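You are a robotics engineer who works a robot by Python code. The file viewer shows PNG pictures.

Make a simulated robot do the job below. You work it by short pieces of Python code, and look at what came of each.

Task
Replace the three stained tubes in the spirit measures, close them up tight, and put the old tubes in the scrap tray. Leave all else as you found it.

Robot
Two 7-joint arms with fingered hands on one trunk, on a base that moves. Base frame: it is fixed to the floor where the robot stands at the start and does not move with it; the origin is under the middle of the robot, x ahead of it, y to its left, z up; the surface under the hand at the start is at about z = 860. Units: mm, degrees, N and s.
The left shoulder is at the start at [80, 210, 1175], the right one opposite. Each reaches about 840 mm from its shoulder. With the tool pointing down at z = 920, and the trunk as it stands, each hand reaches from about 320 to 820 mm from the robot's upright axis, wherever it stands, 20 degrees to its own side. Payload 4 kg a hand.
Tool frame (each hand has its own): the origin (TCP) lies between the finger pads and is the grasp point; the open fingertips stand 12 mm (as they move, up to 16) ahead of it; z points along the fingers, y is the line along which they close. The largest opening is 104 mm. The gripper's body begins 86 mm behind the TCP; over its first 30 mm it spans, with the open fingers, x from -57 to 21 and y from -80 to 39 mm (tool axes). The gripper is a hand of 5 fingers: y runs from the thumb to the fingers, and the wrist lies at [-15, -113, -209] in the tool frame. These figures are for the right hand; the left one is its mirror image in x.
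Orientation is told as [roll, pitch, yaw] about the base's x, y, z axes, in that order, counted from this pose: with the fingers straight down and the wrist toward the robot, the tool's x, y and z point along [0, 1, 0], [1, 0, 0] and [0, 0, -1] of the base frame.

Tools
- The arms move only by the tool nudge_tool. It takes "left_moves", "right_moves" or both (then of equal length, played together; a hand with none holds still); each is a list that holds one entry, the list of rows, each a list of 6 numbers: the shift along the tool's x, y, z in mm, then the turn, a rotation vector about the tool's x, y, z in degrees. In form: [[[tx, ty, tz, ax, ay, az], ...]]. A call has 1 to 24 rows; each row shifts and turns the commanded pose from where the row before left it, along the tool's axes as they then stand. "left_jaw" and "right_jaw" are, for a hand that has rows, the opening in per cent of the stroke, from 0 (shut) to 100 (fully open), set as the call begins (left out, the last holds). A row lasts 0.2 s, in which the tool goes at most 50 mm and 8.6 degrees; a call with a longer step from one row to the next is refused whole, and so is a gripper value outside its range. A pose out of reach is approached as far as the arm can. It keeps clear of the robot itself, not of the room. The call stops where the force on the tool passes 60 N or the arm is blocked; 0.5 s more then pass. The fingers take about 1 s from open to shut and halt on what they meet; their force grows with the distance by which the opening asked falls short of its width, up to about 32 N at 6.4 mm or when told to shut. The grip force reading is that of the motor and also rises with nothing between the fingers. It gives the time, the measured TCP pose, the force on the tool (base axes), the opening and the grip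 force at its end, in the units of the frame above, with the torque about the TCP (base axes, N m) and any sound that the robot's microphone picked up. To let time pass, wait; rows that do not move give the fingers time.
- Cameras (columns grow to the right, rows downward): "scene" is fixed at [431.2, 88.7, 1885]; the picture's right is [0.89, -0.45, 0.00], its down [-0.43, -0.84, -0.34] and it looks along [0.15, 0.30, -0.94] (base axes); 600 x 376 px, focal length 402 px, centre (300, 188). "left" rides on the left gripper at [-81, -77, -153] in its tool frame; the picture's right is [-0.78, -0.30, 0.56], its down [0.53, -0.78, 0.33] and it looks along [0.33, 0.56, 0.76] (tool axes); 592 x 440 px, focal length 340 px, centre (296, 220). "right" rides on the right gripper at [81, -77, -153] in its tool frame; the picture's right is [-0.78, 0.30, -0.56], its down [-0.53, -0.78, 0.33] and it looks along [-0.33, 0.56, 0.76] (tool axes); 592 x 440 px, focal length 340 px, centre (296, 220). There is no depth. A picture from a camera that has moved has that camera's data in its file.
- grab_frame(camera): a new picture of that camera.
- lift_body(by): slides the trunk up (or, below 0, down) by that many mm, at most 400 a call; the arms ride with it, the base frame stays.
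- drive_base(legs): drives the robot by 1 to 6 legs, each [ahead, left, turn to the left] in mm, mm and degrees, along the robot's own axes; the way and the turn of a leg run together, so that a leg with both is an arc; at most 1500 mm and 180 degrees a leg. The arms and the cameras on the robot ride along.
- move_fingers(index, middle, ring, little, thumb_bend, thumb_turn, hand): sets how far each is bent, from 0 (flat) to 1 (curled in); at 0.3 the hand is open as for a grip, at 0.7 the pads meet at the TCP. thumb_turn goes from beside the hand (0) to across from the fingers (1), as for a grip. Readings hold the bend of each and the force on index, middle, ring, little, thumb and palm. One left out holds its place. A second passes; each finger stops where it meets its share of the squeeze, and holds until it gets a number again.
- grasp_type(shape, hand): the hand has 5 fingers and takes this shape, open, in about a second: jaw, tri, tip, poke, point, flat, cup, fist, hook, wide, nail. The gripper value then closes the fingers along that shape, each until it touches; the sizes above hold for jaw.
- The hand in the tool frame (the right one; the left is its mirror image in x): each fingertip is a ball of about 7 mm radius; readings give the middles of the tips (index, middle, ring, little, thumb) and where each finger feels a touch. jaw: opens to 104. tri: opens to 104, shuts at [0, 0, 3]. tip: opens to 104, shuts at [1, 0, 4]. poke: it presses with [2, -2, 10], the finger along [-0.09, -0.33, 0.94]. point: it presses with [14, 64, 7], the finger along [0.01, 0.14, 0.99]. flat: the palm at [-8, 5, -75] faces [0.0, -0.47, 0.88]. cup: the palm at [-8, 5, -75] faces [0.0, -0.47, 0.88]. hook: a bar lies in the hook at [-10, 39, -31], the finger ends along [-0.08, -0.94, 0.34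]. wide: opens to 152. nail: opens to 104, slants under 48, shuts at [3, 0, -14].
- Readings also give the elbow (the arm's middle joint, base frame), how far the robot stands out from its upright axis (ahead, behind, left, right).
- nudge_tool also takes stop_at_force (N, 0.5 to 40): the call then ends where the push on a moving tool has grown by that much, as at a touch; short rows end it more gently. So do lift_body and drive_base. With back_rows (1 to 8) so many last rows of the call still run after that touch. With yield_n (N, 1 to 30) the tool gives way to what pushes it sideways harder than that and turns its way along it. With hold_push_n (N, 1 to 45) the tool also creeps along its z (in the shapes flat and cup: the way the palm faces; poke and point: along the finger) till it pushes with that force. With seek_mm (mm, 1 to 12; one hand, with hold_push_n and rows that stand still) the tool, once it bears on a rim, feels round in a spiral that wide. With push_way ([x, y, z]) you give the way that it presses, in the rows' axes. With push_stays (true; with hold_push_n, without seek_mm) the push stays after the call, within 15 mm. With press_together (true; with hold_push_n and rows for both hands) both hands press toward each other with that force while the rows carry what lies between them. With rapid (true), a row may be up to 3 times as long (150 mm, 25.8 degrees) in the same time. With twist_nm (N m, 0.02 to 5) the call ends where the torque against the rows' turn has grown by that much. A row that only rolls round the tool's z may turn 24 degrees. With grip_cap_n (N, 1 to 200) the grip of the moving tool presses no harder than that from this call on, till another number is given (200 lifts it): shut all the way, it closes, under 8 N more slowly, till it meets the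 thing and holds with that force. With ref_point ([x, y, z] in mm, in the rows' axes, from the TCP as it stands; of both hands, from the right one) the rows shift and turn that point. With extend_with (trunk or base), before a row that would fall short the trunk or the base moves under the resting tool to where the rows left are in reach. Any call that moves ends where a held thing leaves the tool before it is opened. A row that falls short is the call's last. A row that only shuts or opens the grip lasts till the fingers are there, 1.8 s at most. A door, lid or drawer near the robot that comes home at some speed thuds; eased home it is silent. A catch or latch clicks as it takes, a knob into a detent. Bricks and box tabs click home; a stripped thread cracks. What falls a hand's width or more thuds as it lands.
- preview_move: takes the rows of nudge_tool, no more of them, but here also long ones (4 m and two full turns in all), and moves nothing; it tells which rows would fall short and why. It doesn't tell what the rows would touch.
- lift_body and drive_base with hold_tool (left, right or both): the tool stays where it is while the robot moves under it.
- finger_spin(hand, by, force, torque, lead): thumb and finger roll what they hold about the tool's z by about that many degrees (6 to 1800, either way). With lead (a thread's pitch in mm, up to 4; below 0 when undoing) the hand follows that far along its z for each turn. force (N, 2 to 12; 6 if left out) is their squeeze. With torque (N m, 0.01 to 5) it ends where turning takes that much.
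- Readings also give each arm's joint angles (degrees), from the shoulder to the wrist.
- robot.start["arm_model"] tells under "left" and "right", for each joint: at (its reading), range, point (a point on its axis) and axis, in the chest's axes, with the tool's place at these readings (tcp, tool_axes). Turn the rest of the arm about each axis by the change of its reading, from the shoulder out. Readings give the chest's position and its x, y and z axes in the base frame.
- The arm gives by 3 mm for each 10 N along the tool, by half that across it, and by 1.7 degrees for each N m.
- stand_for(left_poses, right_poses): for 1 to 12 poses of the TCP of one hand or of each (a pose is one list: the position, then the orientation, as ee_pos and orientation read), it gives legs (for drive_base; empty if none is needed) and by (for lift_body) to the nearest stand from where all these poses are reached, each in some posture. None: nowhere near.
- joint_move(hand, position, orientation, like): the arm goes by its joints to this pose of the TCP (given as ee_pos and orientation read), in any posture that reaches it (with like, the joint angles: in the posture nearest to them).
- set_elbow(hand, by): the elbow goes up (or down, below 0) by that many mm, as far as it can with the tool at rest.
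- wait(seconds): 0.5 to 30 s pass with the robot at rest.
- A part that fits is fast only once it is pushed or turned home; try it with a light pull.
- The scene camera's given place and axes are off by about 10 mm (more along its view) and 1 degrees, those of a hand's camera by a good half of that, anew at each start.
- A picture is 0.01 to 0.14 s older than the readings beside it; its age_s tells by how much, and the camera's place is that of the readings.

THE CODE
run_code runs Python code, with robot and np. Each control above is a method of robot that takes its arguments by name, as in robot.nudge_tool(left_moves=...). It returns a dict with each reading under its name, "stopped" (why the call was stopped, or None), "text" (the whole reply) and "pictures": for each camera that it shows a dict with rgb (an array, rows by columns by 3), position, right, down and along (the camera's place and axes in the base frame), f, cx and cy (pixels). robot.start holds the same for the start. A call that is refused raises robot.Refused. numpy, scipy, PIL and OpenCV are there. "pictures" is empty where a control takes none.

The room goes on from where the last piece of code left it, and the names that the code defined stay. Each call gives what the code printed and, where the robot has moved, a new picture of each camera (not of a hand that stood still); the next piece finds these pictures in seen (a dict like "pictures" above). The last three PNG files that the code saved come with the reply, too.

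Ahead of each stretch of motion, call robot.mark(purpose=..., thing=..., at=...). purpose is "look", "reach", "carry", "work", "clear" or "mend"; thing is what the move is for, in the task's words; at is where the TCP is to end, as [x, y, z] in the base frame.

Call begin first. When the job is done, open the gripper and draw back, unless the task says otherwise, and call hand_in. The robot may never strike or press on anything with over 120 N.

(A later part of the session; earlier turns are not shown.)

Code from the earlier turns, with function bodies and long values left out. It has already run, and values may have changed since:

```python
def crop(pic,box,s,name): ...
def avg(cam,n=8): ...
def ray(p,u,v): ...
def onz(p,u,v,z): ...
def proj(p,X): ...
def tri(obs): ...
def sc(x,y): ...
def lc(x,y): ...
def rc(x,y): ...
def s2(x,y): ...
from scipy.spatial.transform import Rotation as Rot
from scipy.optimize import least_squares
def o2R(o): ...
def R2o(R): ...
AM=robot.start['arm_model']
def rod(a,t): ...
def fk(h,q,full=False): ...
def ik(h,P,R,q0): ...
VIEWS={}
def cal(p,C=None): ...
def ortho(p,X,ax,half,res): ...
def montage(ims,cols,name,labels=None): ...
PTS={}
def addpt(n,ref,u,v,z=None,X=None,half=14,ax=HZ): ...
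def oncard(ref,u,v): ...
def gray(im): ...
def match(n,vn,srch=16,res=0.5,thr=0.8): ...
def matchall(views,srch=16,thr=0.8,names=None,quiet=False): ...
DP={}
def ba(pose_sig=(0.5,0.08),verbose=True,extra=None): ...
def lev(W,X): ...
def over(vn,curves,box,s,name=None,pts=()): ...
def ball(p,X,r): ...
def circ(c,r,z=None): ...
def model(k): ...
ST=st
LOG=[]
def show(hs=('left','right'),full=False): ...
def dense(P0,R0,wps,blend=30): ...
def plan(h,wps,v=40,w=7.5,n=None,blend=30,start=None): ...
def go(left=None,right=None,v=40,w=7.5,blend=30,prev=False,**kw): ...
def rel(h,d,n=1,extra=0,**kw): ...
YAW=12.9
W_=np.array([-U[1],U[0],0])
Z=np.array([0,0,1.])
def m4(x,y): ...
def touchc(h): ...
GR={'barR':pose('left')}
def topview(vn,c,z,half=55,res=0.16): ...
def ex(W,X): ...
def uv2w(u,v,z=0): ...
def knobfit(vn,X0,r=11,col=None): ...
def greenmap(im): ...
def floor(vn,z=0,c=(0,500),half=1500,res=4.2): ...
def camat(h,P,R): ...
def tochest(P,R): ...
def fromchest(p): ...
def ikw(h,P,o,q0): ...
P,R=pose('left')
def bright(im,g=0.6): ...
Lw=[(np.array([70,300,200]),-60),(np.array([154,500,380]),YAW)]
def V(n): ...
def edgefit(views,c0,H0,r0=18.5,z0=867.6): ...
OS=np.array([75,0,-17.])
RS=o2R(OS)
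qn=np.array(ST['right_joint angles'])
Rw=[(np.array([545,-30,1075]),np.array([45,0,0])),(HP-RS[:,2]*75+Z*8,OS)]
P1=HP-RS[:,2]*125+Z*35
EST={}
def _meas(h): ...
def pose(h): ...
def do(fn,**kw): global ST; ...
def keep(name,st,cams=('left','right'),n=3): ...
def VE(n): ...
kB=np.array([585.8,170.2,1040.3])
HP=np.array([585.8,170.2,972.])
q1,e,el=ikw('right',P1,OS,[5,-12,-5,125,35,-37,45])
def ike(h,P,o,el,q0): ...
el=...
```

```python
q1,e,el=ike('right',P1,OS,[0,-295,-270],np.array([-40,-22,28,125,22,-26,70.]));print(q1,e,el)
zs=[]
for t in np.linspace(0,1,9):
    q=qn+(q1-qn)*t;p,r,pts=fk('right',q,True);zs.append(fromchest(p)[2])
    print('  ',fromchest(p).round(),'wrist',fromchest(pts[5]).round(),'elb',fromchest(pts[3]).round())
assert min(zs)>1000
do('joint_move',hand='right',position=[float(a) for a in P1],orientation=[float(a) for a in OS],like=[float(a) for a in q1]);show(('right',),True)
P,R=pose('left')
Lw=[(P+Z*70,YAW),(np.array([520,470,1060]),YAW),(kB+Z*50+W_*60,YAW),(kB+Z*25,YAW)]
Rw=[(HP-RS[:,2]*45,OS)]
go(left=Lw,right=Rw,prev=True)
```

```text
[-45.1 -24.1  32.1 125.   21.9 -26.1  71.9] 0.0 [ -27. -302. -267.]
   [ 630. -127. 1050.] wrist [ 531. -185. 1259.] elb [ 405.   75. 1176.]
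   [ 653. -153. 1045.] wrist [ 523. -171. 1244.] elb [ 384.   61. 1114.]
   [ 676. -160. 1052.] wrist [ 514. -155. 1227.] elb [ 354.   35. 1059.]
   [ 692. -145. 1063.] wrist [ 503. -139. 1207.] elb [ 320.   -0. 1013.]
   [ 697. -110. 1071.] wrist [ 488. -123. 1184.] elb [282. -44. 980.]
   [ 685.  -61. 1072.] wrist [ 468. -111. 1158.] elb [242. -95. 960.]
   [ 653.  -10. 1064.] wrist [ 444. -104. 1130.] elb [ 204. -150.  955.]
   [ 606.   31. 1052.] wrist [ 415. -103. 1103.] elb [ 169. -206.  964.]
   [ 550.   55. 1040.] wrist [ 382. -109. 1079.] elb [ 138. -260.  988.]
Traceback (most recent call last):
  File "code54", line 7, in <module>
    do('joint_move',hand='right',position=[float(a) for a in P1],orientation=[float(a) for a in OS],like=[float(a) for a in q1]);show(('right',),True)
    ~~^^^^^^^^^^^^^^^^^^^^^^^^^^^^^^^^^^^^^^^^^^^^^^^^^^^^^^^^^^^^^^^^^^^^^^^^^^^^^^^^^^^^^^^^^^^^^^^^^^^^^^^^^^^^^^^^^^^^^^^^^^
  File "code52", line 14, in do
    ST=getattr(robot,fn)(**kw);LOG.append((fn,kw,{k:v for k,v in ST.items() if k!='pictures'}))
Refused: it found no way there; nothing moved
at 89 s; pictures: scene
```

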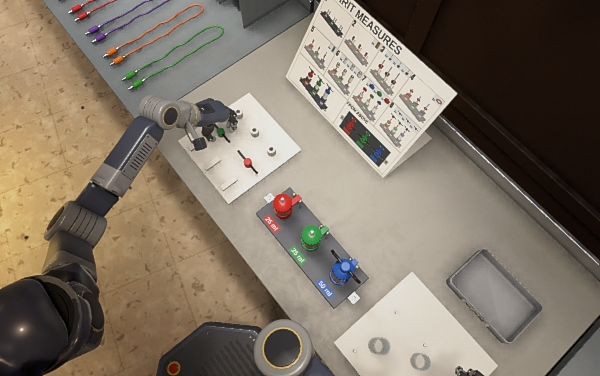

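```python
done=False
for P_,o in [((560,20,1085),(65,0,-17)),((560,-20,1100),(60,0,-12)),((580,-40,1090),(45,0,-5)),((600,-80,1070),(25,0,10))]:
    for elw in ([20,-270,-280],[60,-330,-260]):
        q1,e,el=ike('right',P_,np.array(o,float),elw,np.array([-30,-10,20,120,10,-45,60.]))
        zs=[fromchest(fk('right',qn+(q1-qn)*t)[0])[2] for t in np.linspace(0,1,9)]
        print(P_,o,q1,e,el,round(min(zs)))
        if e>1 or min(zs)<1010: continue
        try:
            do('joint_move',hand='right',position=[float(a) for a in P_],orientation=[float(a) for a in o],like=[float(a) for a in q1]);done=True;break
        except robot.Refused as ex_: print('  refused',ex_)
    if done: break
show(('right',),True)
```

```text
(560, 20, 1085) (65, 0, -17) [-60.6 -13.5  62.2 134.   29.  -57.6  62.4] 0.0 [  24. -272. -290.] 1026
t 90.6 stopped: None
  right [560.0, 21.1, 1085.0] [65.2, 0.1, -17.1] F [-0.1, -0.5, 0.1] M [0.01, -0.02, -0.03] gap 98.0 grip 0.1 [0.0, 0.0, 0.0, 0.1, 0.0, 0.1]
   tips [[8.5, 59.1, 2.9], [-8.5, 59.2, 4.4], [-24.9, -6.1, -55.9], [-37.4, -7.9, -61.9], [-0.1, -59.4, 0.6]] q [-67.6, 66.9, 113.5, 134.1, 13.0, -92.0, -15.6] elb [250.2, 130.6, 1144.6]
at 91 s; pictures: scene, right
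```

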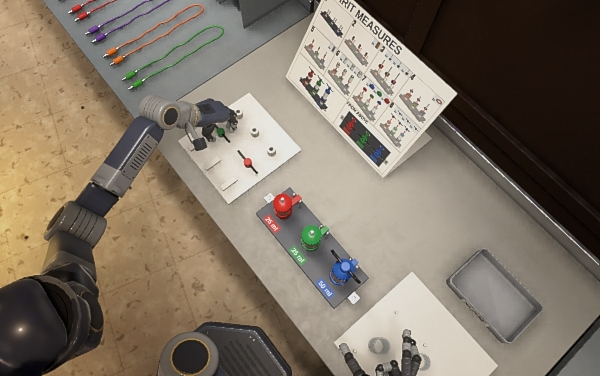

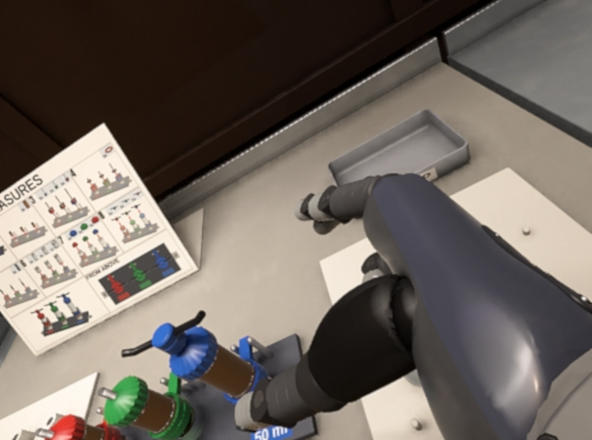

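```python
keep('v29',ST,('right',))
do('set_elbow',hand='right',by=-190);show(('right',),True)
P,R=pose('left')
Lw=[(P+Z*70,YAW),(np.array([520,470,1060]),YAW),(kB+Z*50+W_*60,YAW),(kB+Z*25,YAW)]
Rw=[(HP-RS[:,2]*95+Z*25,OS),(HP-RS[:,2]*45,OS)]
go(left=Lw,right=Rw,prev=True)
```

```text
t 95.1 stopped: None
  right [559.9, 20.7, 1085.2] [65.1, 0.0, -16.8] F [0.2, 1.0, 0.1] M [0.03, -0.02, 0.0] gap 98.0 grip 0.0 [0.0, 0.0, 0.0, 0.0, 0.0, 0.0]
   tips [[8.5, 59.1, 2.9], [-8.5, 59.2, 4.4], [-24.9, -6.1, -55.9], [-37.4, -7.9, -61.9], [-0.1, -59.4, 0.6]] q [-100.1, 15.8, 115.4, 134.2, 29.4, -71.3, 35.4] elb [168.8, -70.8, 967.6]
17 every row is in reach
left fingertips at the last pose, as now bent (base frame): [[614.0, 167.0, 1061.0], [611.0, 185.0, 1061.0], [573.0, 193.0, 1120.0], [570.0, 203.0, 1127.0], [557.0, 165.0, 1062.0]]
right fingertips at the last pose, as now bent (base frame): [[631.0, 115.0, 991.0], [630.0, 111.0, 974.0], [549.0, 73.0, 973.0], [545.0, 63.0, 964.0], [517.0, 146.0, 983.0]]
at 95 s; pictures: scene
```

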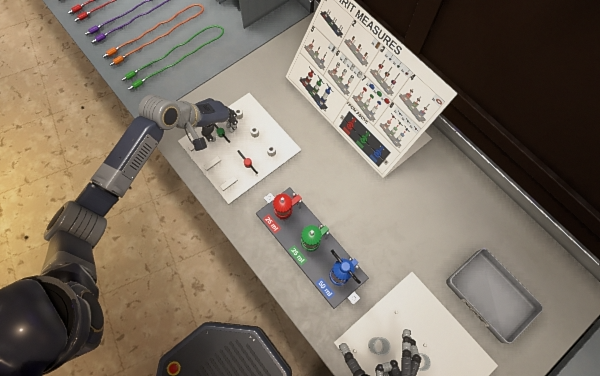

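```python
go(left=Lw,right=Rw,right_jaw=68);show(full=True)
keep('v30',ST,('left','right'))
cur=[circ(kB,11,kB[2]-1),circ(kB,22.5,kB[2]-34),circ(kB,22.5,kB[2]-46),circ(kB,23,927),circ(kB,18.6,972)]
montage([over(VE('v30_l'),cur,(220,200,440,420),3.2),over(VE('v30_r'),cur,(130,180,390,440),2.7)],2,'a.png')
```

```text
t 101.3 stopped: None
  left [585.9, 170.2, 1064.6] [0.1, 0.1, 13.0] F [0.3, 0.4, 0.0] M [-0.03, 0.0, 0.02] gap 42.2 grip 0.1 [0.0, 0.1, 0.0, 0.0, 0.1, 0.0]
   tips [[-8.9, 27.1, 3.5], [8.6, 27.3, 4.6], [25.2, -7.3, -54.5], [35.8, -9.0, -62.0], [1.0, -29.4, 2.9]] q [15.5, 70.1, -67.4, 99.6, 35.7, -101.8, 64.6] elb [367.0, 408.1, 1143.5]
  right [572.8, 127.3, 984.1] [74.7, 0.1, -17.2] F [1.0, 0.0, 0.5] M [-0.02, 0.06, -0.01] gap 70.1 grip 0.1 [0.0, 0.0, 0.1, 0.0, 0.1, 0.0]
   tips [[9.3, 42.2, 4.1], [-8.7, 42.5, 3.8], [-24.9, -6.1, -55.9], [-37.4, -7.9, -61.9], [0.4, -43.8, 3.0]] q [-95.2, 52.5, 126.1, 109.4, 43.7, -53.9, -17.8] elb [131.9, 80.3, 1082.3]
   > left joints allow a turn about the tool's z of: [170.0, -130.0]
   > right joints allow a turn about the tool's z of: [190.0, -190.0]
at 101 s; pictures: scene, right, left, a.png
```

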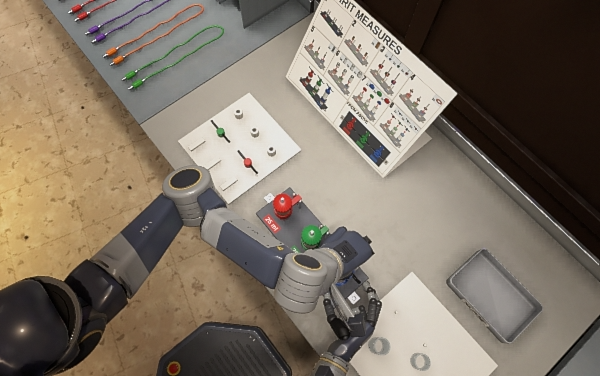

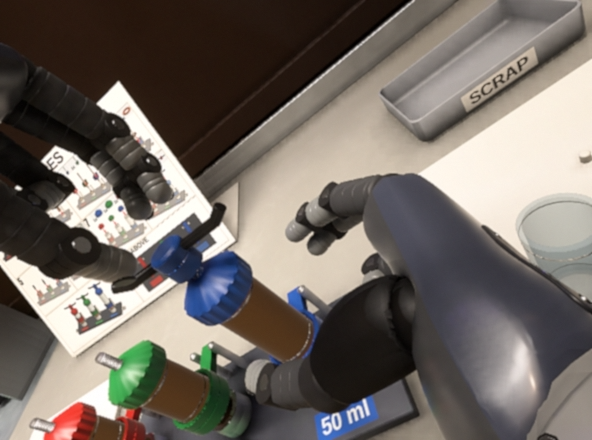

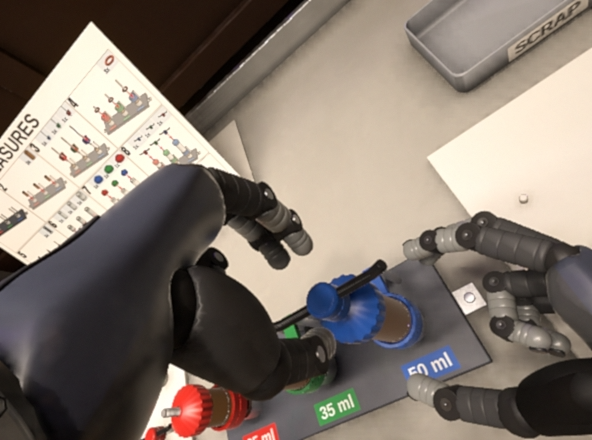

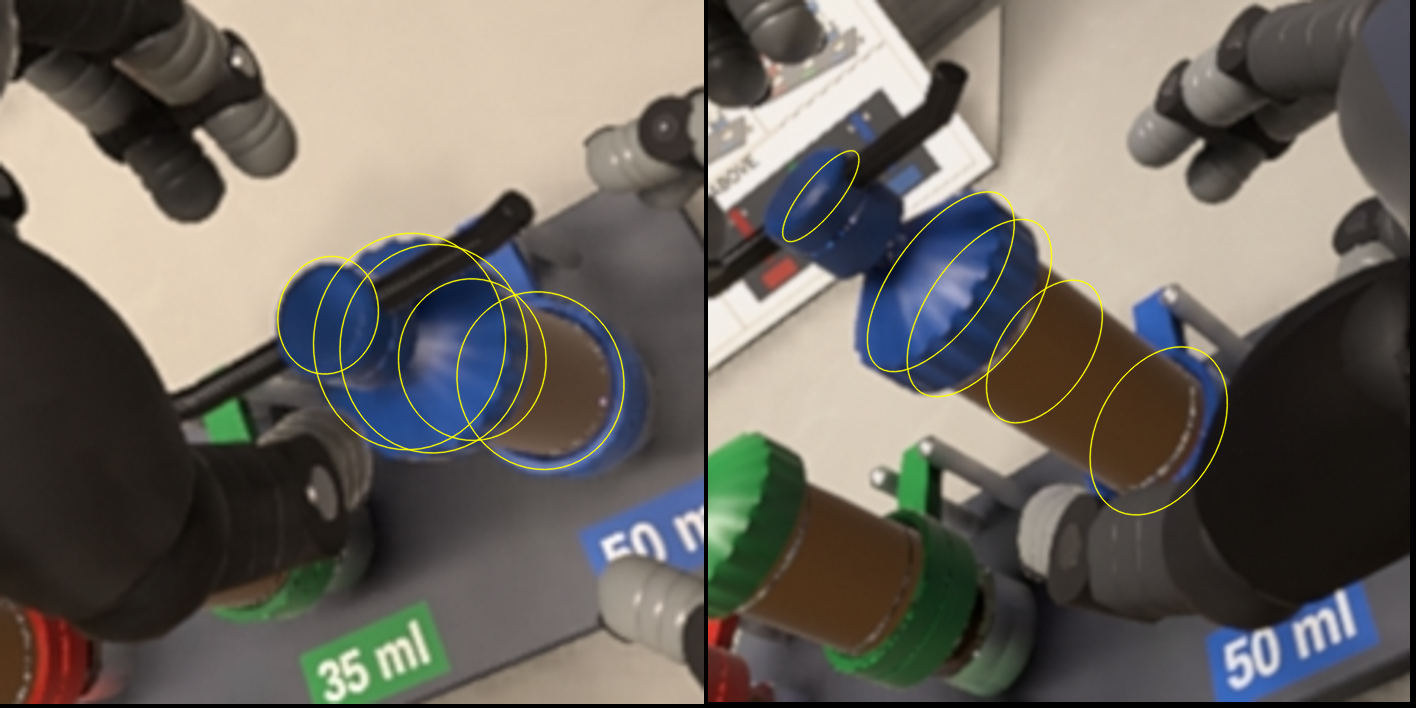

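```python
for v in ('v29_r','v30_r','v30_l'): VIEWS[v]=OLD[v]
nn=[n for n in PTS if n not in('kR','kG','kB','p1','p2','p3','rm3','rm4')]
matchall(['v29_r','v30_r','v30_l'],srch=9,names=nn,thr=0.87)
PTS['kB']['obs']['v30_r']=np.array([130+(806-708)/2.7,180+192/2.7])
PTS['kB']['obs']['v30_l']=np.array([220+326/3.2,200+318/3.2])
PTS['kB']['obs']['v14_l']=np.array([420+(961-708)/4.4,135+177/4.4])
montage([over('v29_r',[],(100,290,260,440),4.4,pts=[kB]),over('v30_r',[],(140,210,220,290),8.25,pts=[kB])],2,'b.png')
ba(extra=ex,pose_sig=(0.7,0.12))
print({k:v.round(1).tolist() for k,v in DP.items() if k in('v29_r','v30_r','v30_l')})
montage([over(VE('v30_l'),cur,(220,200,440,420),3.2),over(VE('v30_r'),cur,(130,180,390,440),2.7)],2,'a.png')
```

```text
lab25 
lab35  v30_l:0.98
lab50  v30_l:0.89
tabL 
tabR  v30_l:0.91
rm1  v29_r:0.99 v30_l:0.99
rm2 
lm2  v29_r:0.90
lm3 
cR  v29_r:0.93
cG  v29_r:0.95
cB  v29_r:0.93
c7 
c1 
cS 
c7b  v29_r:0.98
lab25a 
lab25b 
lab35a  v30_l:0.97
lab35b  v30_l:0.98
lab50a 
lab50b  v30_l:0.98
left [-2.13 -5.3  -1.09 -0.05 -0.12  0.18] [0.55 0.55 0.63 0.08 0.08 0.07]
right [ 4.01 -7.1  -2.95  0.17 -0.02  0.55] [0.73 0.7  0.88 0.1  0.11 0.09]
scene [ 1.8   3.25 14.95  0.99  0.31 -0.37] [2.79 2.68 1.38 0.15 0.16 0.09]
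rms 0.12 []
lab25 [499.6 365.8 872.4] [0.6 0.5 0.7]
lab35 [522.9 263.5 872.4] [0.6 0.5 0.7]
lab50 [546.  161.2 872.4] [0.6 0.5 0.7]
tabL [524.7 435.4 865.6] [0.6 0.5 0.8]
tabR [599.1 110.7 865.6] [0.7 0.6 0.8]
rm1 [758.2 101.8 867.9] [0.8 0.6 0.8]
rm2 [507.5  44.6 867.7] [0.7 0.6 0.7]
lm2 [663.6 521.4 867.7] [0.7 0.6 0.6]
lm3 [419.9 465.3 867.6] [0.6 0.6 0.8]
kR [ 538.1  374.5 1004.6] [0.6 0.5 0.7]
kG [ 562.1  272.4 1018.5] [0.7 0.5 1. ]
kB [ 585.3  170.  1042.2] [0.7 0.5 0.7]
cR [807.2 513.  902.9] [0.9 0.8 0.8]
cG [819.  459.7 903.7] [0.9 0.7 0.8]
cB [830.8 406.6 904.1] [0.9 0.7 0.9]
c7 [ 873.7  510.6 1015.3] [1.5 0.9 1.1]
c1 [ 849.8  725.9 1058.9] [1.2 1.2 0.9]
cS [ 877.3  753.4 1114.1] [3.5 2.8 1.4]
c7b [844.  516.6 968.3] [1.1 0.8 0.8]
lab25a [496.2 379.5 872.2] [0.6 0.5 0.7]
lab25b [502.  354.2 872.3] [0.6 0.5 0.7]
lab35a [519.8 277.3 872.3] [0.6 0.5 0.7]
lab35b [525.5 251.9 872.3] [0.6 0.5 0.7]
lab50a [542.8 174.6 872.3] [0.6 0.5 0.8]
lab50b [548.4 149.3 872.5] [0.7 0.5 0.8]
p1 [673.4  38.2 867. ] [0.9 0.6 1.4]
p2 [694.3 -54.8 867.7] [1.3 0.7 2. ]
p3 [ 713.9 -147.   870. ] [1.9 1.2 3. ]
{'v29_r': [0.5, -0.2, -0.2, -0.0, 0.1, 0.0], 'v30_r': [-0.0, 0.0, -0.0, -0.0, -0.0, 0.0], 'v30_l': [-0.7, -0.5, -0.0, 0.0, -0.0, 0.0]}
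at 101 s; pictures: b.png, a.png
```

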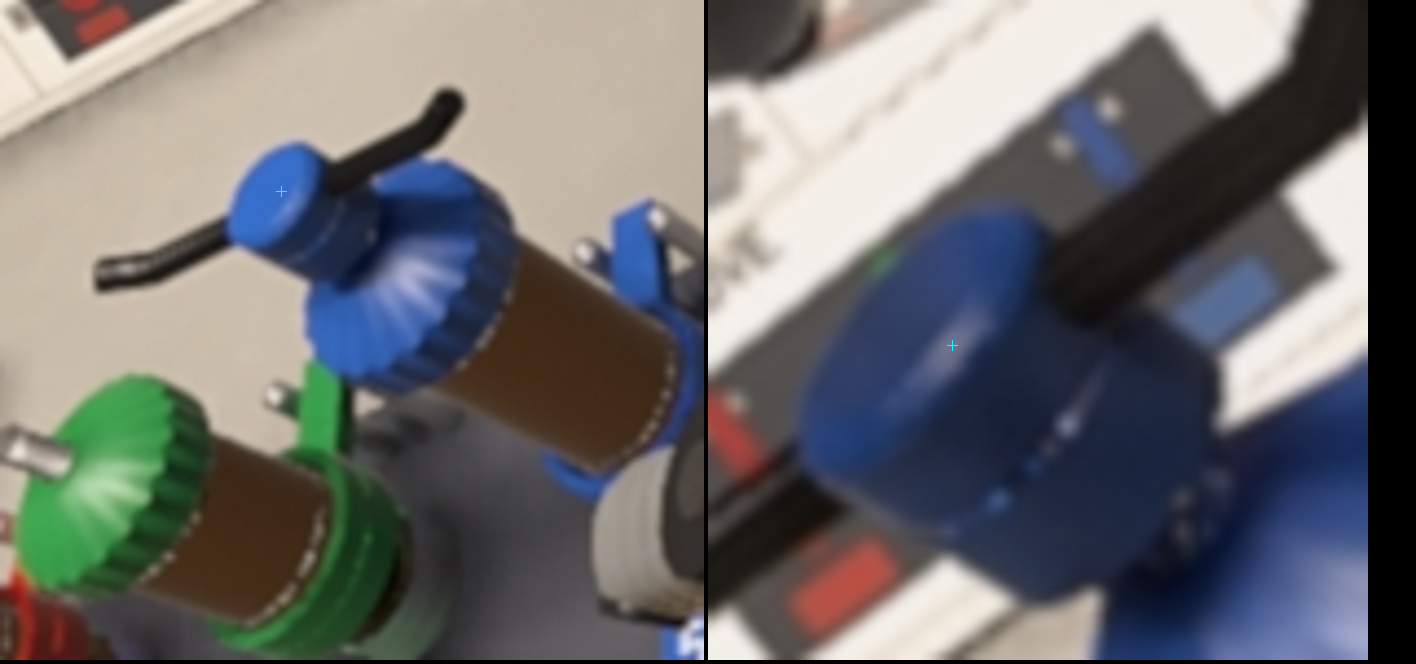

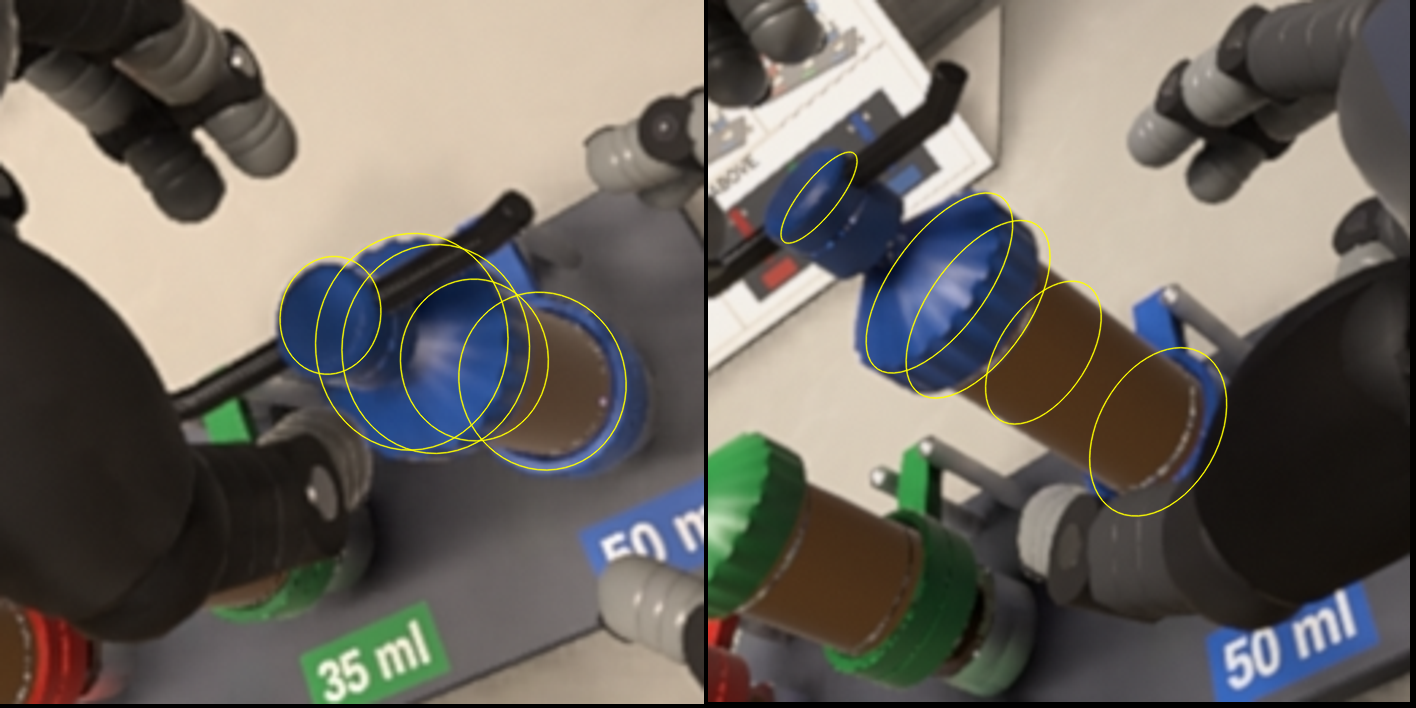

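```python
kB=PTS['kB']['X'].copy();HP=np.array([kB[0],kB[1],972.])
robot.mark(purpose='reach',thing='push bar of the 50 ml measure',at=list(kB-Z*7))
go(left=[(kB-Z*6.5+W_*1.2,YAW)],right=[(HP-RS[:,2]*3,OS)],v=16);show()
do('nudge_tool',right_moves=[[[0]*6]*3],left_moves=[[[0]*6]*3],right_jaw=0,left_jaw=0,grip_cap_n=18);show(full=True);print(touchc('left'))
GR['barB']=pose('left')
keep('v31',ST)
cur=[circ(kB,11,kB[2]-1),circ(kB,22.5,kB[2]-33),circ(kB,22.5,kB[2]-45),circ(kB,23,927)]
montage([over(VE('v31_l'),cur,(220,200,440,420),3.2),over(VE('v31_r'),cur,(130,130,390,390),2.7)],2,'a.png')
```

```text
t 103.1 stopped: None
  left [585.6, 170.8, 1034.6] [0.1, 0.1, 13.0] F [1.1, 0.7, -0.2] M [-0.04, -0.03, 0.0] gap 42.2 grip 0.1 [0.0, 0.0, 0.1, 0.0, 0.1, 0.1]
  right [585.4, 166.7, 972.4] [74.7, 0.1, -17.2] F [0.9, 0.1, 0.6] M [-0.03, -0.03, 0.0] gap 70.1 grip 0.1 [0.1, 0.0, 0.0, 0.0, 0.1, 0.0]
   > left joints allow a turn about the tool's z of: [200.0, -130.0]
   > right joints allow a turn about the tool's z of: [50.0, -180.0]
t 105.9 stopped: None
  left [585.7, 170.7, 1034.6] [0.1, 0.1, 12.9] F [0.4, -0.6, -0.6] M [-0.01, 0.0, -0.03] gap 12.7 grip 12.5 [7.8, 5.1, 0.0, 0.1, 11.9, 0.0]
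   tips [[-9.4, 11.8, 3.8], [9.4, 12.3, 3.9], [25.4, -5.4, -64.9], [36.9, -5.7, -69.8], [1.3, -16.0, 2.4]] q [17.1, 66.1, -70.6, 100.2, 32.1, -98.7, 65.0] elb [356.3, 410.6, 1127.1]
  right [585.9, 166.7, 972.7] [75.0, 0.0, -17.1] F [0.1, 0.0, -0.5] M [-0.04, 0.02, -0.02] gap 28.5 grip 17.8 [8.9, 8.4, 0.0, 0.1, 17.0, 0.0]
   tips [[8.1, 19.8, 3.9], [-8.5, 20.1, 4.1], [-25.7, -7.0, -63.4], [-36.4, -6.2, -68.3], [0.5, -23.9, 2.5]] q [-93.8, 53.9, 121.9, 102.4, 43.7, -47.2, -21.4] elb [136.2, 87.0, 1085.9]
   > left_mean force: [0.0, -0.08, 0.02]
   > left_touch: [[-6.9, 8.3, 4.3], [6.8, 7.0, 2.6], -, -, [-1.5, -10.6, 3.4]]
   > right_mean force: [-0.14, -0.07, 0.16]
   > right_touch: [[8.3, 16.1, 3.0], [-9.1, 15.9, 5.3], -, -, [-0.3, -19.9, 3.7]]
   > left joints allow a turn about the tool's z of: [200.0, -130.0]
   > right joints allow a turn about the tool's z of: [50.0, -180.0]
(array([ 0.3, -0.4]), 15.6, array([ 584.8,  171.3, 1035.2]))
at 106 s; pictures: scene, right, left, a.png
```

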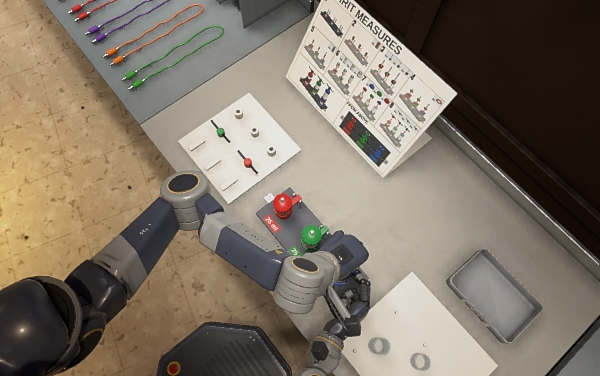

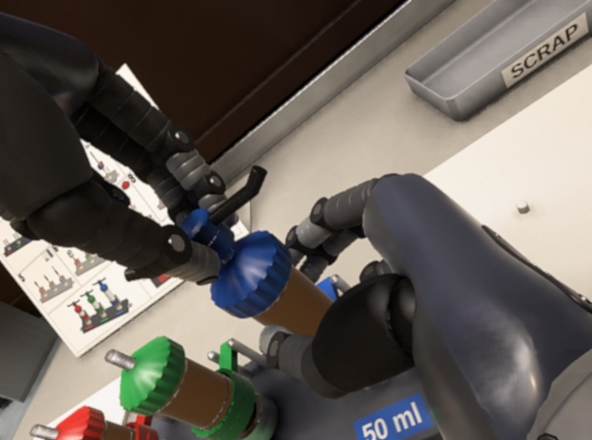

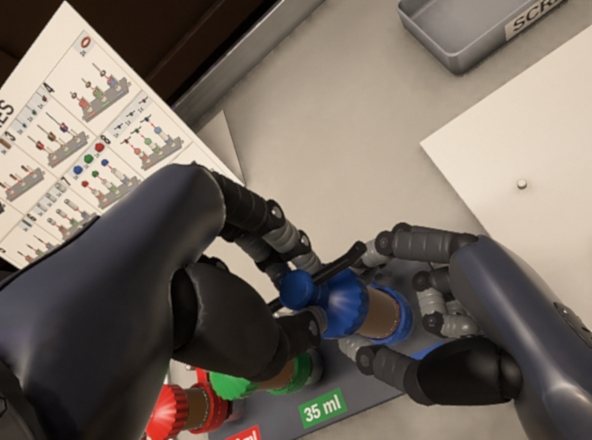

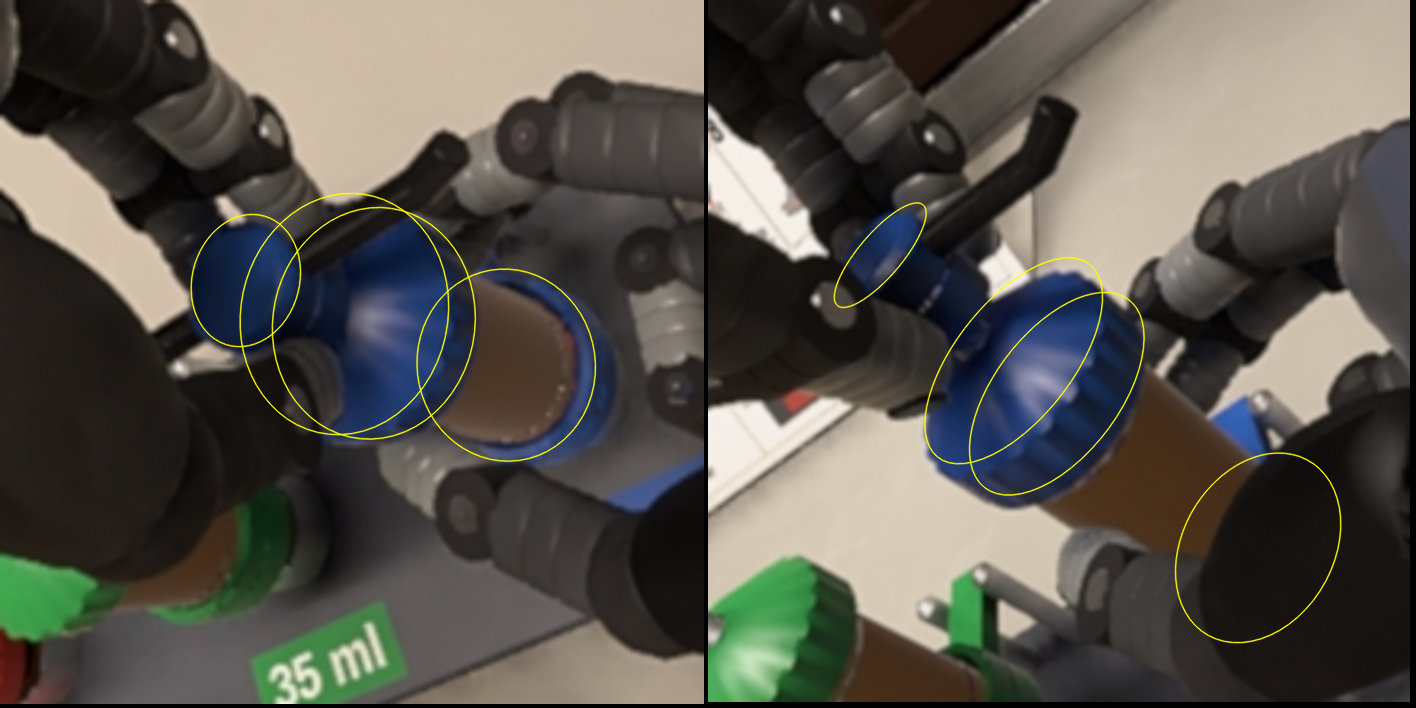

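```python
robot.mark(purpose='work',thing='push bar of the 50 ml measure',at=list(kB+Z*5))
rel('left',[0,0,8],n=8,stop_at_force=16);show(full=True)
keep('v32',ST)
montage([over(VE('v32_l'),cur,(220,200,440,420),3.2),over(VE('v32_r'),cur,(130,130,390,390),2.7)],2,'a.png')
```

```text
t 107.9 stopped: None
  left [585.6, 170.5, 1043.4] [0.1, 0.1, 13.0] F [-0.4, 0.1, 0.0] M [0.0, -0.02, -0.03] gap 11.3 grip 12.6 [7.3, 4.0, 0.1, 0.1, 11.3, 0.1]
   tips [[-9.3, 12.4, 3.7], [8.7, 10.9, 2.9], [25.2, -4.2, -66.3], [36.9, -5.7, -69.8], [0.1, -16.2, 3.5]] q [16.6, 67.1, -69.4, 100.1, 32.9, -99.7, 64.7] elb [359.0, 407.4, 1128.3]
  right [585.6, 166.9, 972.3] [75.1, 0.0, -17.2] F [0.5, -0.2, 0.5] M [-0.03, 0.0, -0.06] gap 28.5 grip 18.2 [9.0, 8.6, 0.1, 0.1, 17.2, 0.0]
   tips [[8.1, 19.8, 3.9], [-8.5, 20.1, 4.1], [-24.6, -5.3, -64.6], [-37.1, -5.7, -69.9], [0.5, -23.9, 2.5]] q [-93.8, 53.9, 121.9, 102.4, 43.8, -47.1, -21.5] elb [134.3, 84.3, 1088.3]
   > left_touch: [[-8.7, 7.5, 3.4], [6.0, 7.3, 2.9], -, -, [-2.1, -10.9, 2.6]]
   > right_touch: [[8.0, 15.7, 2.5], [-8.9, 16.3, 5.2], -, -, [0.1, -19.1, 4.2]]
   > left joints allow a turn about the tool's z of: [180.0, -130.0]
   > heard: pop
at 108 s; pictures: scene, left, a.png
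```

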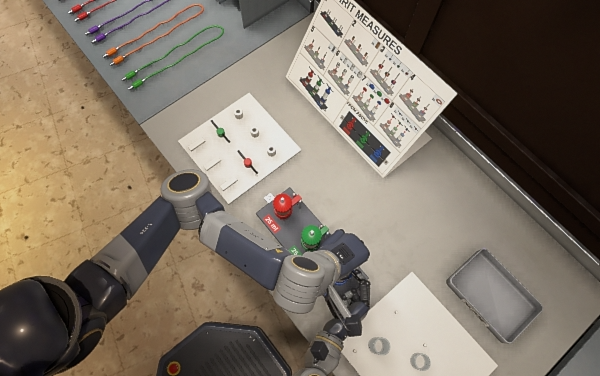

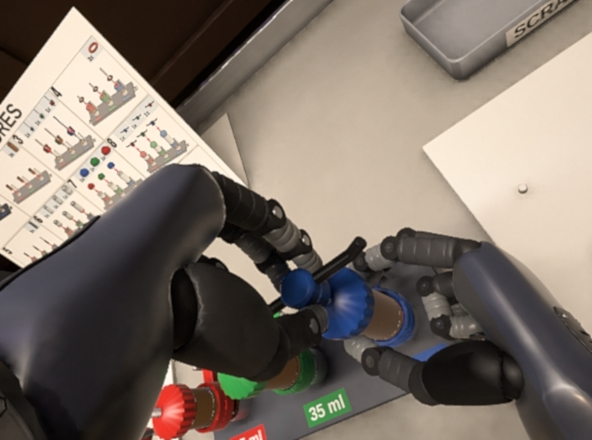

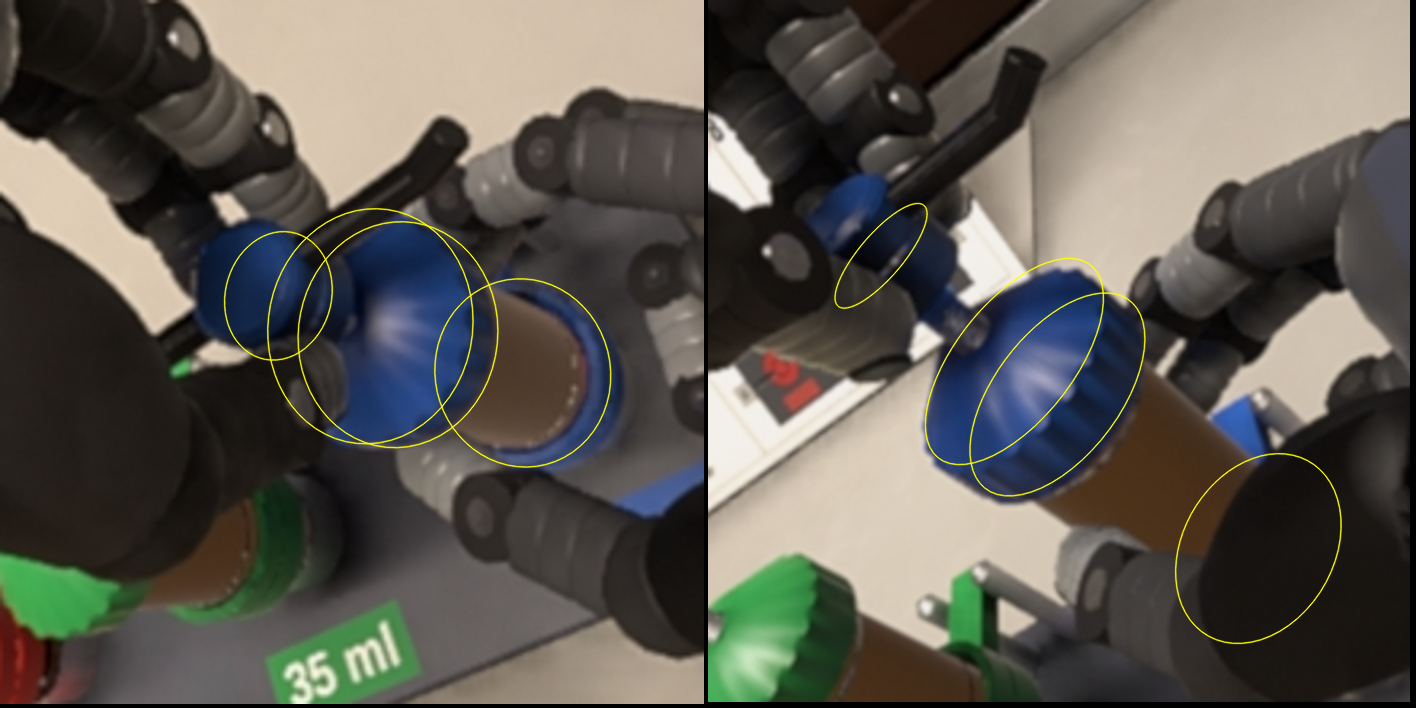

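```python
PB=uv2w(745,298)
robot.mark(purpose='carry',thing='push bar of the 50 ml measure',at=list(PB+Z*878))
P,R=pose('left')
rel('left',[0,0,18],n=3,grip_cap_n=9)
Lw=[(P+Z*35,YAW),(uv2w(700,230,1060),YAW),(PB+Z*985,YAW),(PB+Z*890,YAW)]
go(left=Lw,prev=True,v=35)
go(left=Lw,v=35,blend=40);show(('left',))
rel('left',[0,0,-18],n=7,stop_at_force=2);show(('left',),True)
GR['barB_park']=pose('left');print(touchc('left'))
keep('v33',ST)
montage([over(VE('v33_l'),[],(220,200,440,420),3.2),over(VE('v33_r'),cur,(130,130,390,390),2.7)],2,'a.png')
```

```text
14 every row is in reach
left fingertips at the last pose, as now bent (base frame): [[676.0, 451.0, 886.0], [671.0, 468.0, 886.0], [652.0, 480.0, 956.0], [647.0, 492.0, 960.0], [645.0, 453.0, 887.0]]
t 112.3 stopped: None
  left [662.0, 458.5, 890.2] [0.0, -0.2, 12.8] F [0.9, 0.6, -0.4] M [0.02, -0.02, -0.03] gap 11.7 grip 6.8 [4.7, 1.8, 0.0, 0.0, 6.1, 0.1]
   > left_touch: [[-6.9, 8.6, 3.9], [7.0, 6.9, 3.8], -, -, [-3.0, -10.9, 3.2]]
   > right_touch: [[9.3, 15.5, 3.9], [-9.2, 15.9, 4.7], -, -, [0.5, -19.4, 3.7]]
   > left joints allow a turn about the tool's z of: [70.0, -100.0]
t 114.1 stopped: None
  left [661.5, 456.4, 872.2] [-0.1, -0.2, 12.8] F [-0.8, 0.5, 1.7] M [-0.02, -0.02, 0.01] gap 11.7 grip 6.4 [5.8, 1.7, 0.1, 0.1, 7.1, 0.0]
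   tips [[-9.2, 13.1, 5.2], [9.0, 12.2, 3.6], [25.2, -4.2, -66.3], [36.9, -5.7, -69.8], [0.1, -16.6, 3.0]] q [43.4, 52.6, -68.3, 64.7, 37.2, -54.2, 17.3] elb [242.6, 464.9, 1067.8]
   > left_touch: [[-6.8, 8.6, 6.0], [7.6, 7.3, 3.7], -, -, [-2.1, -12.7, 3.0]]
   > right_touch: [[8.9, 15.3, 3.8], [-8.6, 16.5, 4.7], -, -, [1.6, -20.1, 3.4]]
   > left joints allow a turn about the tool's z of: [70.0, -100.0]
(array([-0.8, -0.6]), 16.1, array([660.5, 456.2, 872.1]))
at 114 s; pictures: scene, left, a.png
```

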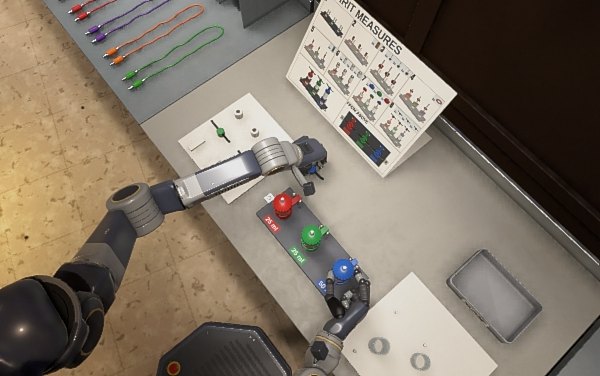

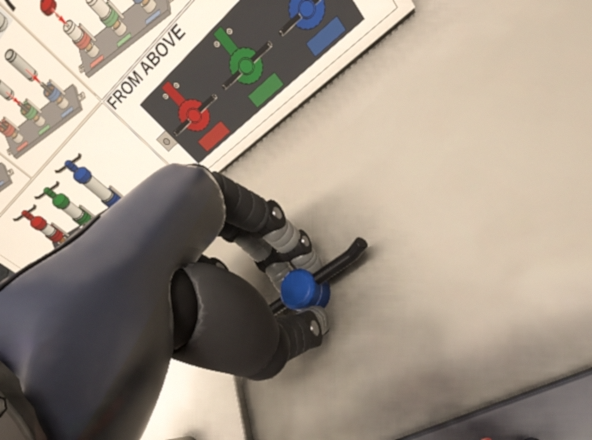

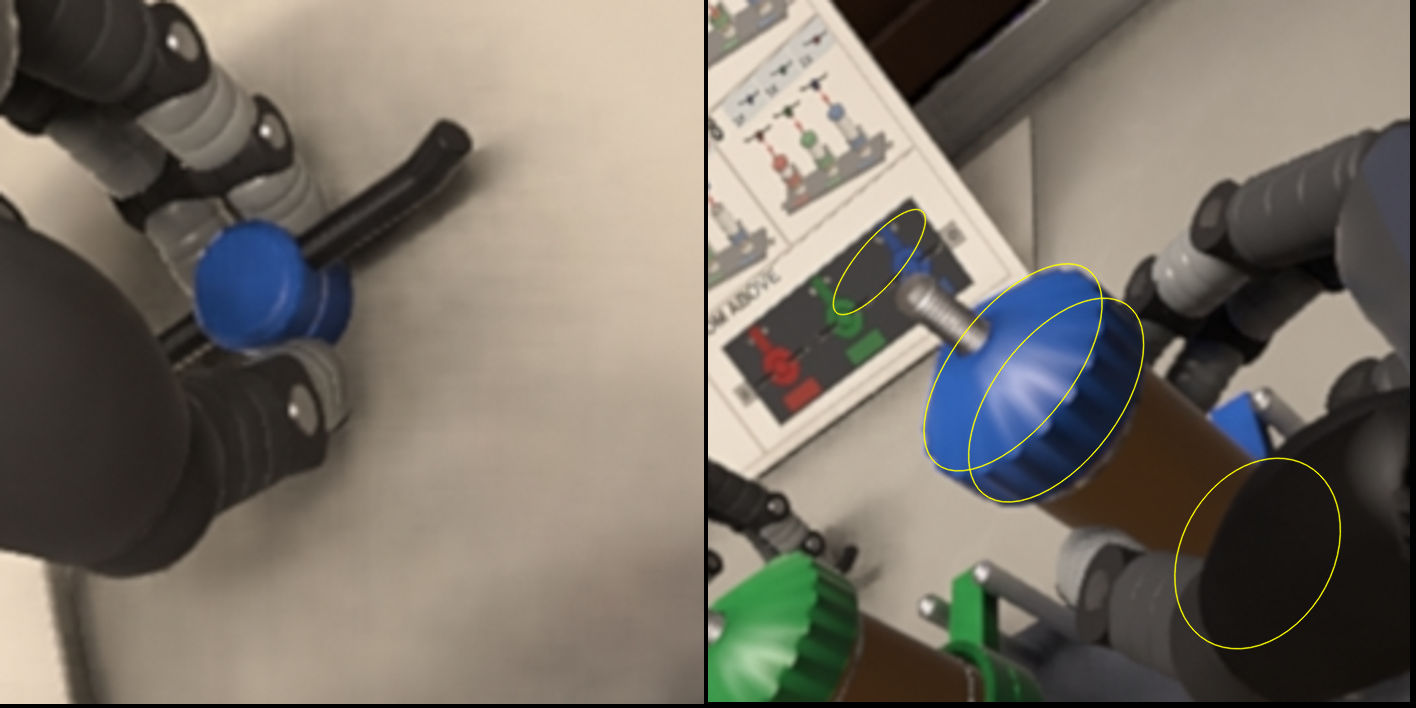

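```python
rel('left',[0,0,-3],n=2,extra=2,stop_at_force=1.5);show(('left',),True)
GR['barB_park']=pose('left');print(touchc('left'))
```

```text
t 115.0 stopped: stopped in row 2 (left hand): the force on the tool changed by as much as was asked; the commanded pose now lies on the row's line, as far along as the tool got
  left [662.0, 456.8, 872.2] [-0.1, -0.2, 12.8] F [-1.0, 0.1, 0.3] M [0.01, 0.01, -0.02] gap 11.6 grip 8.3 [6.2, 2.4, 0.0, 0.0, 7.9, 0.0]
   tips [[-9.9, 12.5, 4.4], [9.0, 12.2, 3.6], [25.2, -4.2, -66.3], [36.9, -5.7, -69.8], [0.9, -16.1, 3.1]] q [43.4, 52.6, -68.2, 64.6, 37.2, -54.2, 17.2] elb [245.6, 465.0, 1066.7]
   > left_touch: [[-8.8, 8.6, 5.0], [5.9, 8.4, 4.0], -, -, [-1.3, -11.5, 2.8]]
   > right_touch: [[9.4, 15.5, 3.1], [-8.9, 15.5, 5.2], -, -, [1.1, -20.6, 4.0]]
   > left joints allow a turn about the tool's z of: [70.0, -100.0]
   > stopped in row 2 (left hand): the force on the tool changed by as much as was asked; the commanded pose now lies on the row's line, as far along as the tool got
(array([-0.7, -0.3]), 15.8, array([661.8, 456.1, 872.2]))
at 115 s; pictures: scene
```

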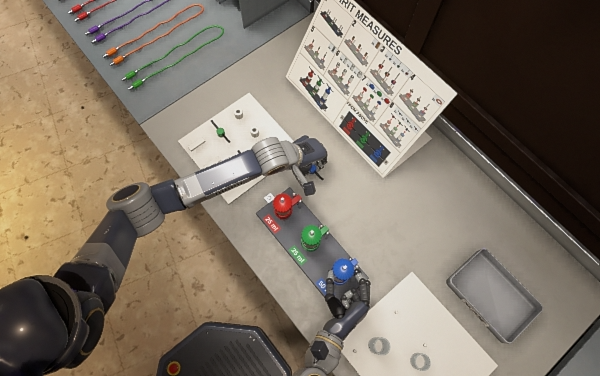

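```python
robot.mark(purpose='clear',thing='push bar of the 50 ml measure',at=list(PB+Z*940))
do('nudge_tool',left_moves=[[[0]*6]*2],left_jaw=38);show(('left',))
keep('v34',ST,('left',))
Y0=-125.
cB=np.array([kB[0],kB[1],1003.5])
P,R=pose('left')
Lw=[(P+Z*70,YAW),(uv2w(715,250,1040),-20),(cB+Z*85+W_*50,-90),(cB+Z*40,Y0)]
rows=plan('left',Lw,v=42,w=8.2);print(len(rows))
print(robot.preview_move(left_moves=[rows[:24]])['text'])
for y in (-125,-80,-40,0,45): print(y,ike('left',cB,np.array([0,0,y]),[250,400,-100],np.array(ST['left_joint angles'])))
```

```text
t 116.7 stopped: None
  left [661.8, 456.7, 872.1] [-0.1, -0.2, 12.8] F [-0.3, 0.6, 0.2] M [0.0, -0.02, -0.01] gap 40.1 grip 0.0 [0.1, 0.1, 0.0, 0.0, 0.0, 0.0]
   > left_mean force: [0.04, 0.18, 0.4]
   > right_mean force: [0.07, -0.11, -0.06]
   > right_touch: [[8.2, 15.5, 2.6], [-9.0, 15.4, 4.6], -, -, [1.2, -20.5, 2.8]]
   > left joints allow a turn about the tool's z of: [70.0, -100.0]
20
every row is in reach
left fingertips at the last pose, as now bent (base frame): [[562.0, 153.0, 1040.0], [576.0, 143.0, 1040.0], [609.0, 161.0, 1100.0], [619.0, 156.0, 1107.0], [601.0, 193.0, 1041.0]]
-125 (array([   9. ,   77.1,  -71.5,   46.9,  104.7, -100.9,  -97.6]), np.float64(0.1), array([362., 272., -72.]))
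-80 (array([ 26.6,  72.4, -75.6,  74.6,  97. , -74. , -50.3]), np.float64(0.0), array([323., 353., -94.]))
-40 (array([ 33. ,  70.3, -80.3,  93.8,  67.4, -63.5,   5.3]), np.float64(0.0), array([ 303.,  378., -103.]))
0 (array([ 25.2,  69.9, -82.3, 100.6,  39.6, -81.3,  59.1]), np.float64(0.0), array([ 323.,  345., -104.]))
45 (array([   7.5,   71. ,  -79.2,   88.9,   33.6, -110. ,  100.4]), np.float64(0.1), array([ 355.,  264., -100.]))
at 117 s; pictures: scene, left
```

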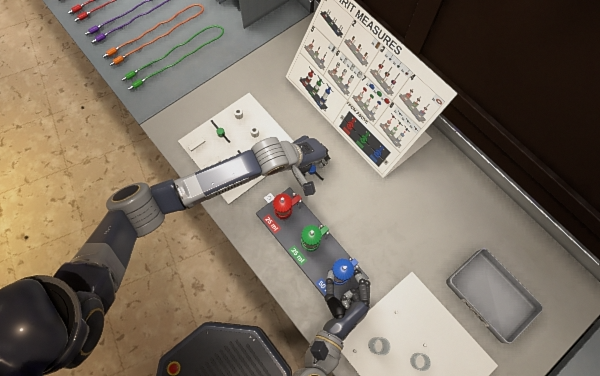

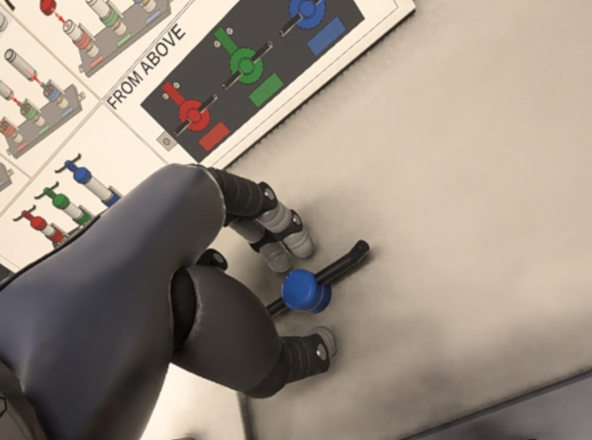

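```python
robot.mark(purpose='reach',thing='cap of the 50 ml measure',at=list(cB+Z*3.5))
go(left=Lw,v=42,w=8.2,left_jaw=62);show(('left',),True)
keep('v35',ST)
cur=[circ(kB,22.5,1009),circ(kB,22.5,997),circ(kB,3.3,1036)]
montage([over(VE('v35_l'),cur,(220,200,440,420),3.2),over(VE('v35_r'),cur,(130,130,390,390),2.7)],2,'a.png')
```

```text
t 121.1 stopped: None
  left [584.5, 169.7, 1043.3] [-0.2, -0.3, -125.2] F [-0.8, 0.6, -0.1] M [-0.06, -0.01, 0.01] gap 62.0 grip 0.0 [0.0, 0.0, 0.0, 0.1, 0.0, 0.0]
   tips [[-9.2, 38.7, 3.9], [8.2, 38.6, 4.0], [24.7, -6.6, -54.7], [36.3, -8.2, -62.2], [0.0, -40.7, 3.2]] q [7.4, 77.3, -60.3, 48.3, 98.3, -108.1, -93.2] elb [395.5, 374.6, 1178.6]
   > right_touch: [[7.9, 15.5, 3.1], [-7.7, 14.8, 5.0], -, -, [-0.2, -19.9, 4.3]]
   > left joints allow a turn about the tool's z of: [40.0, -270.0]
at 121 s; pictures: scene, left, a.png
```

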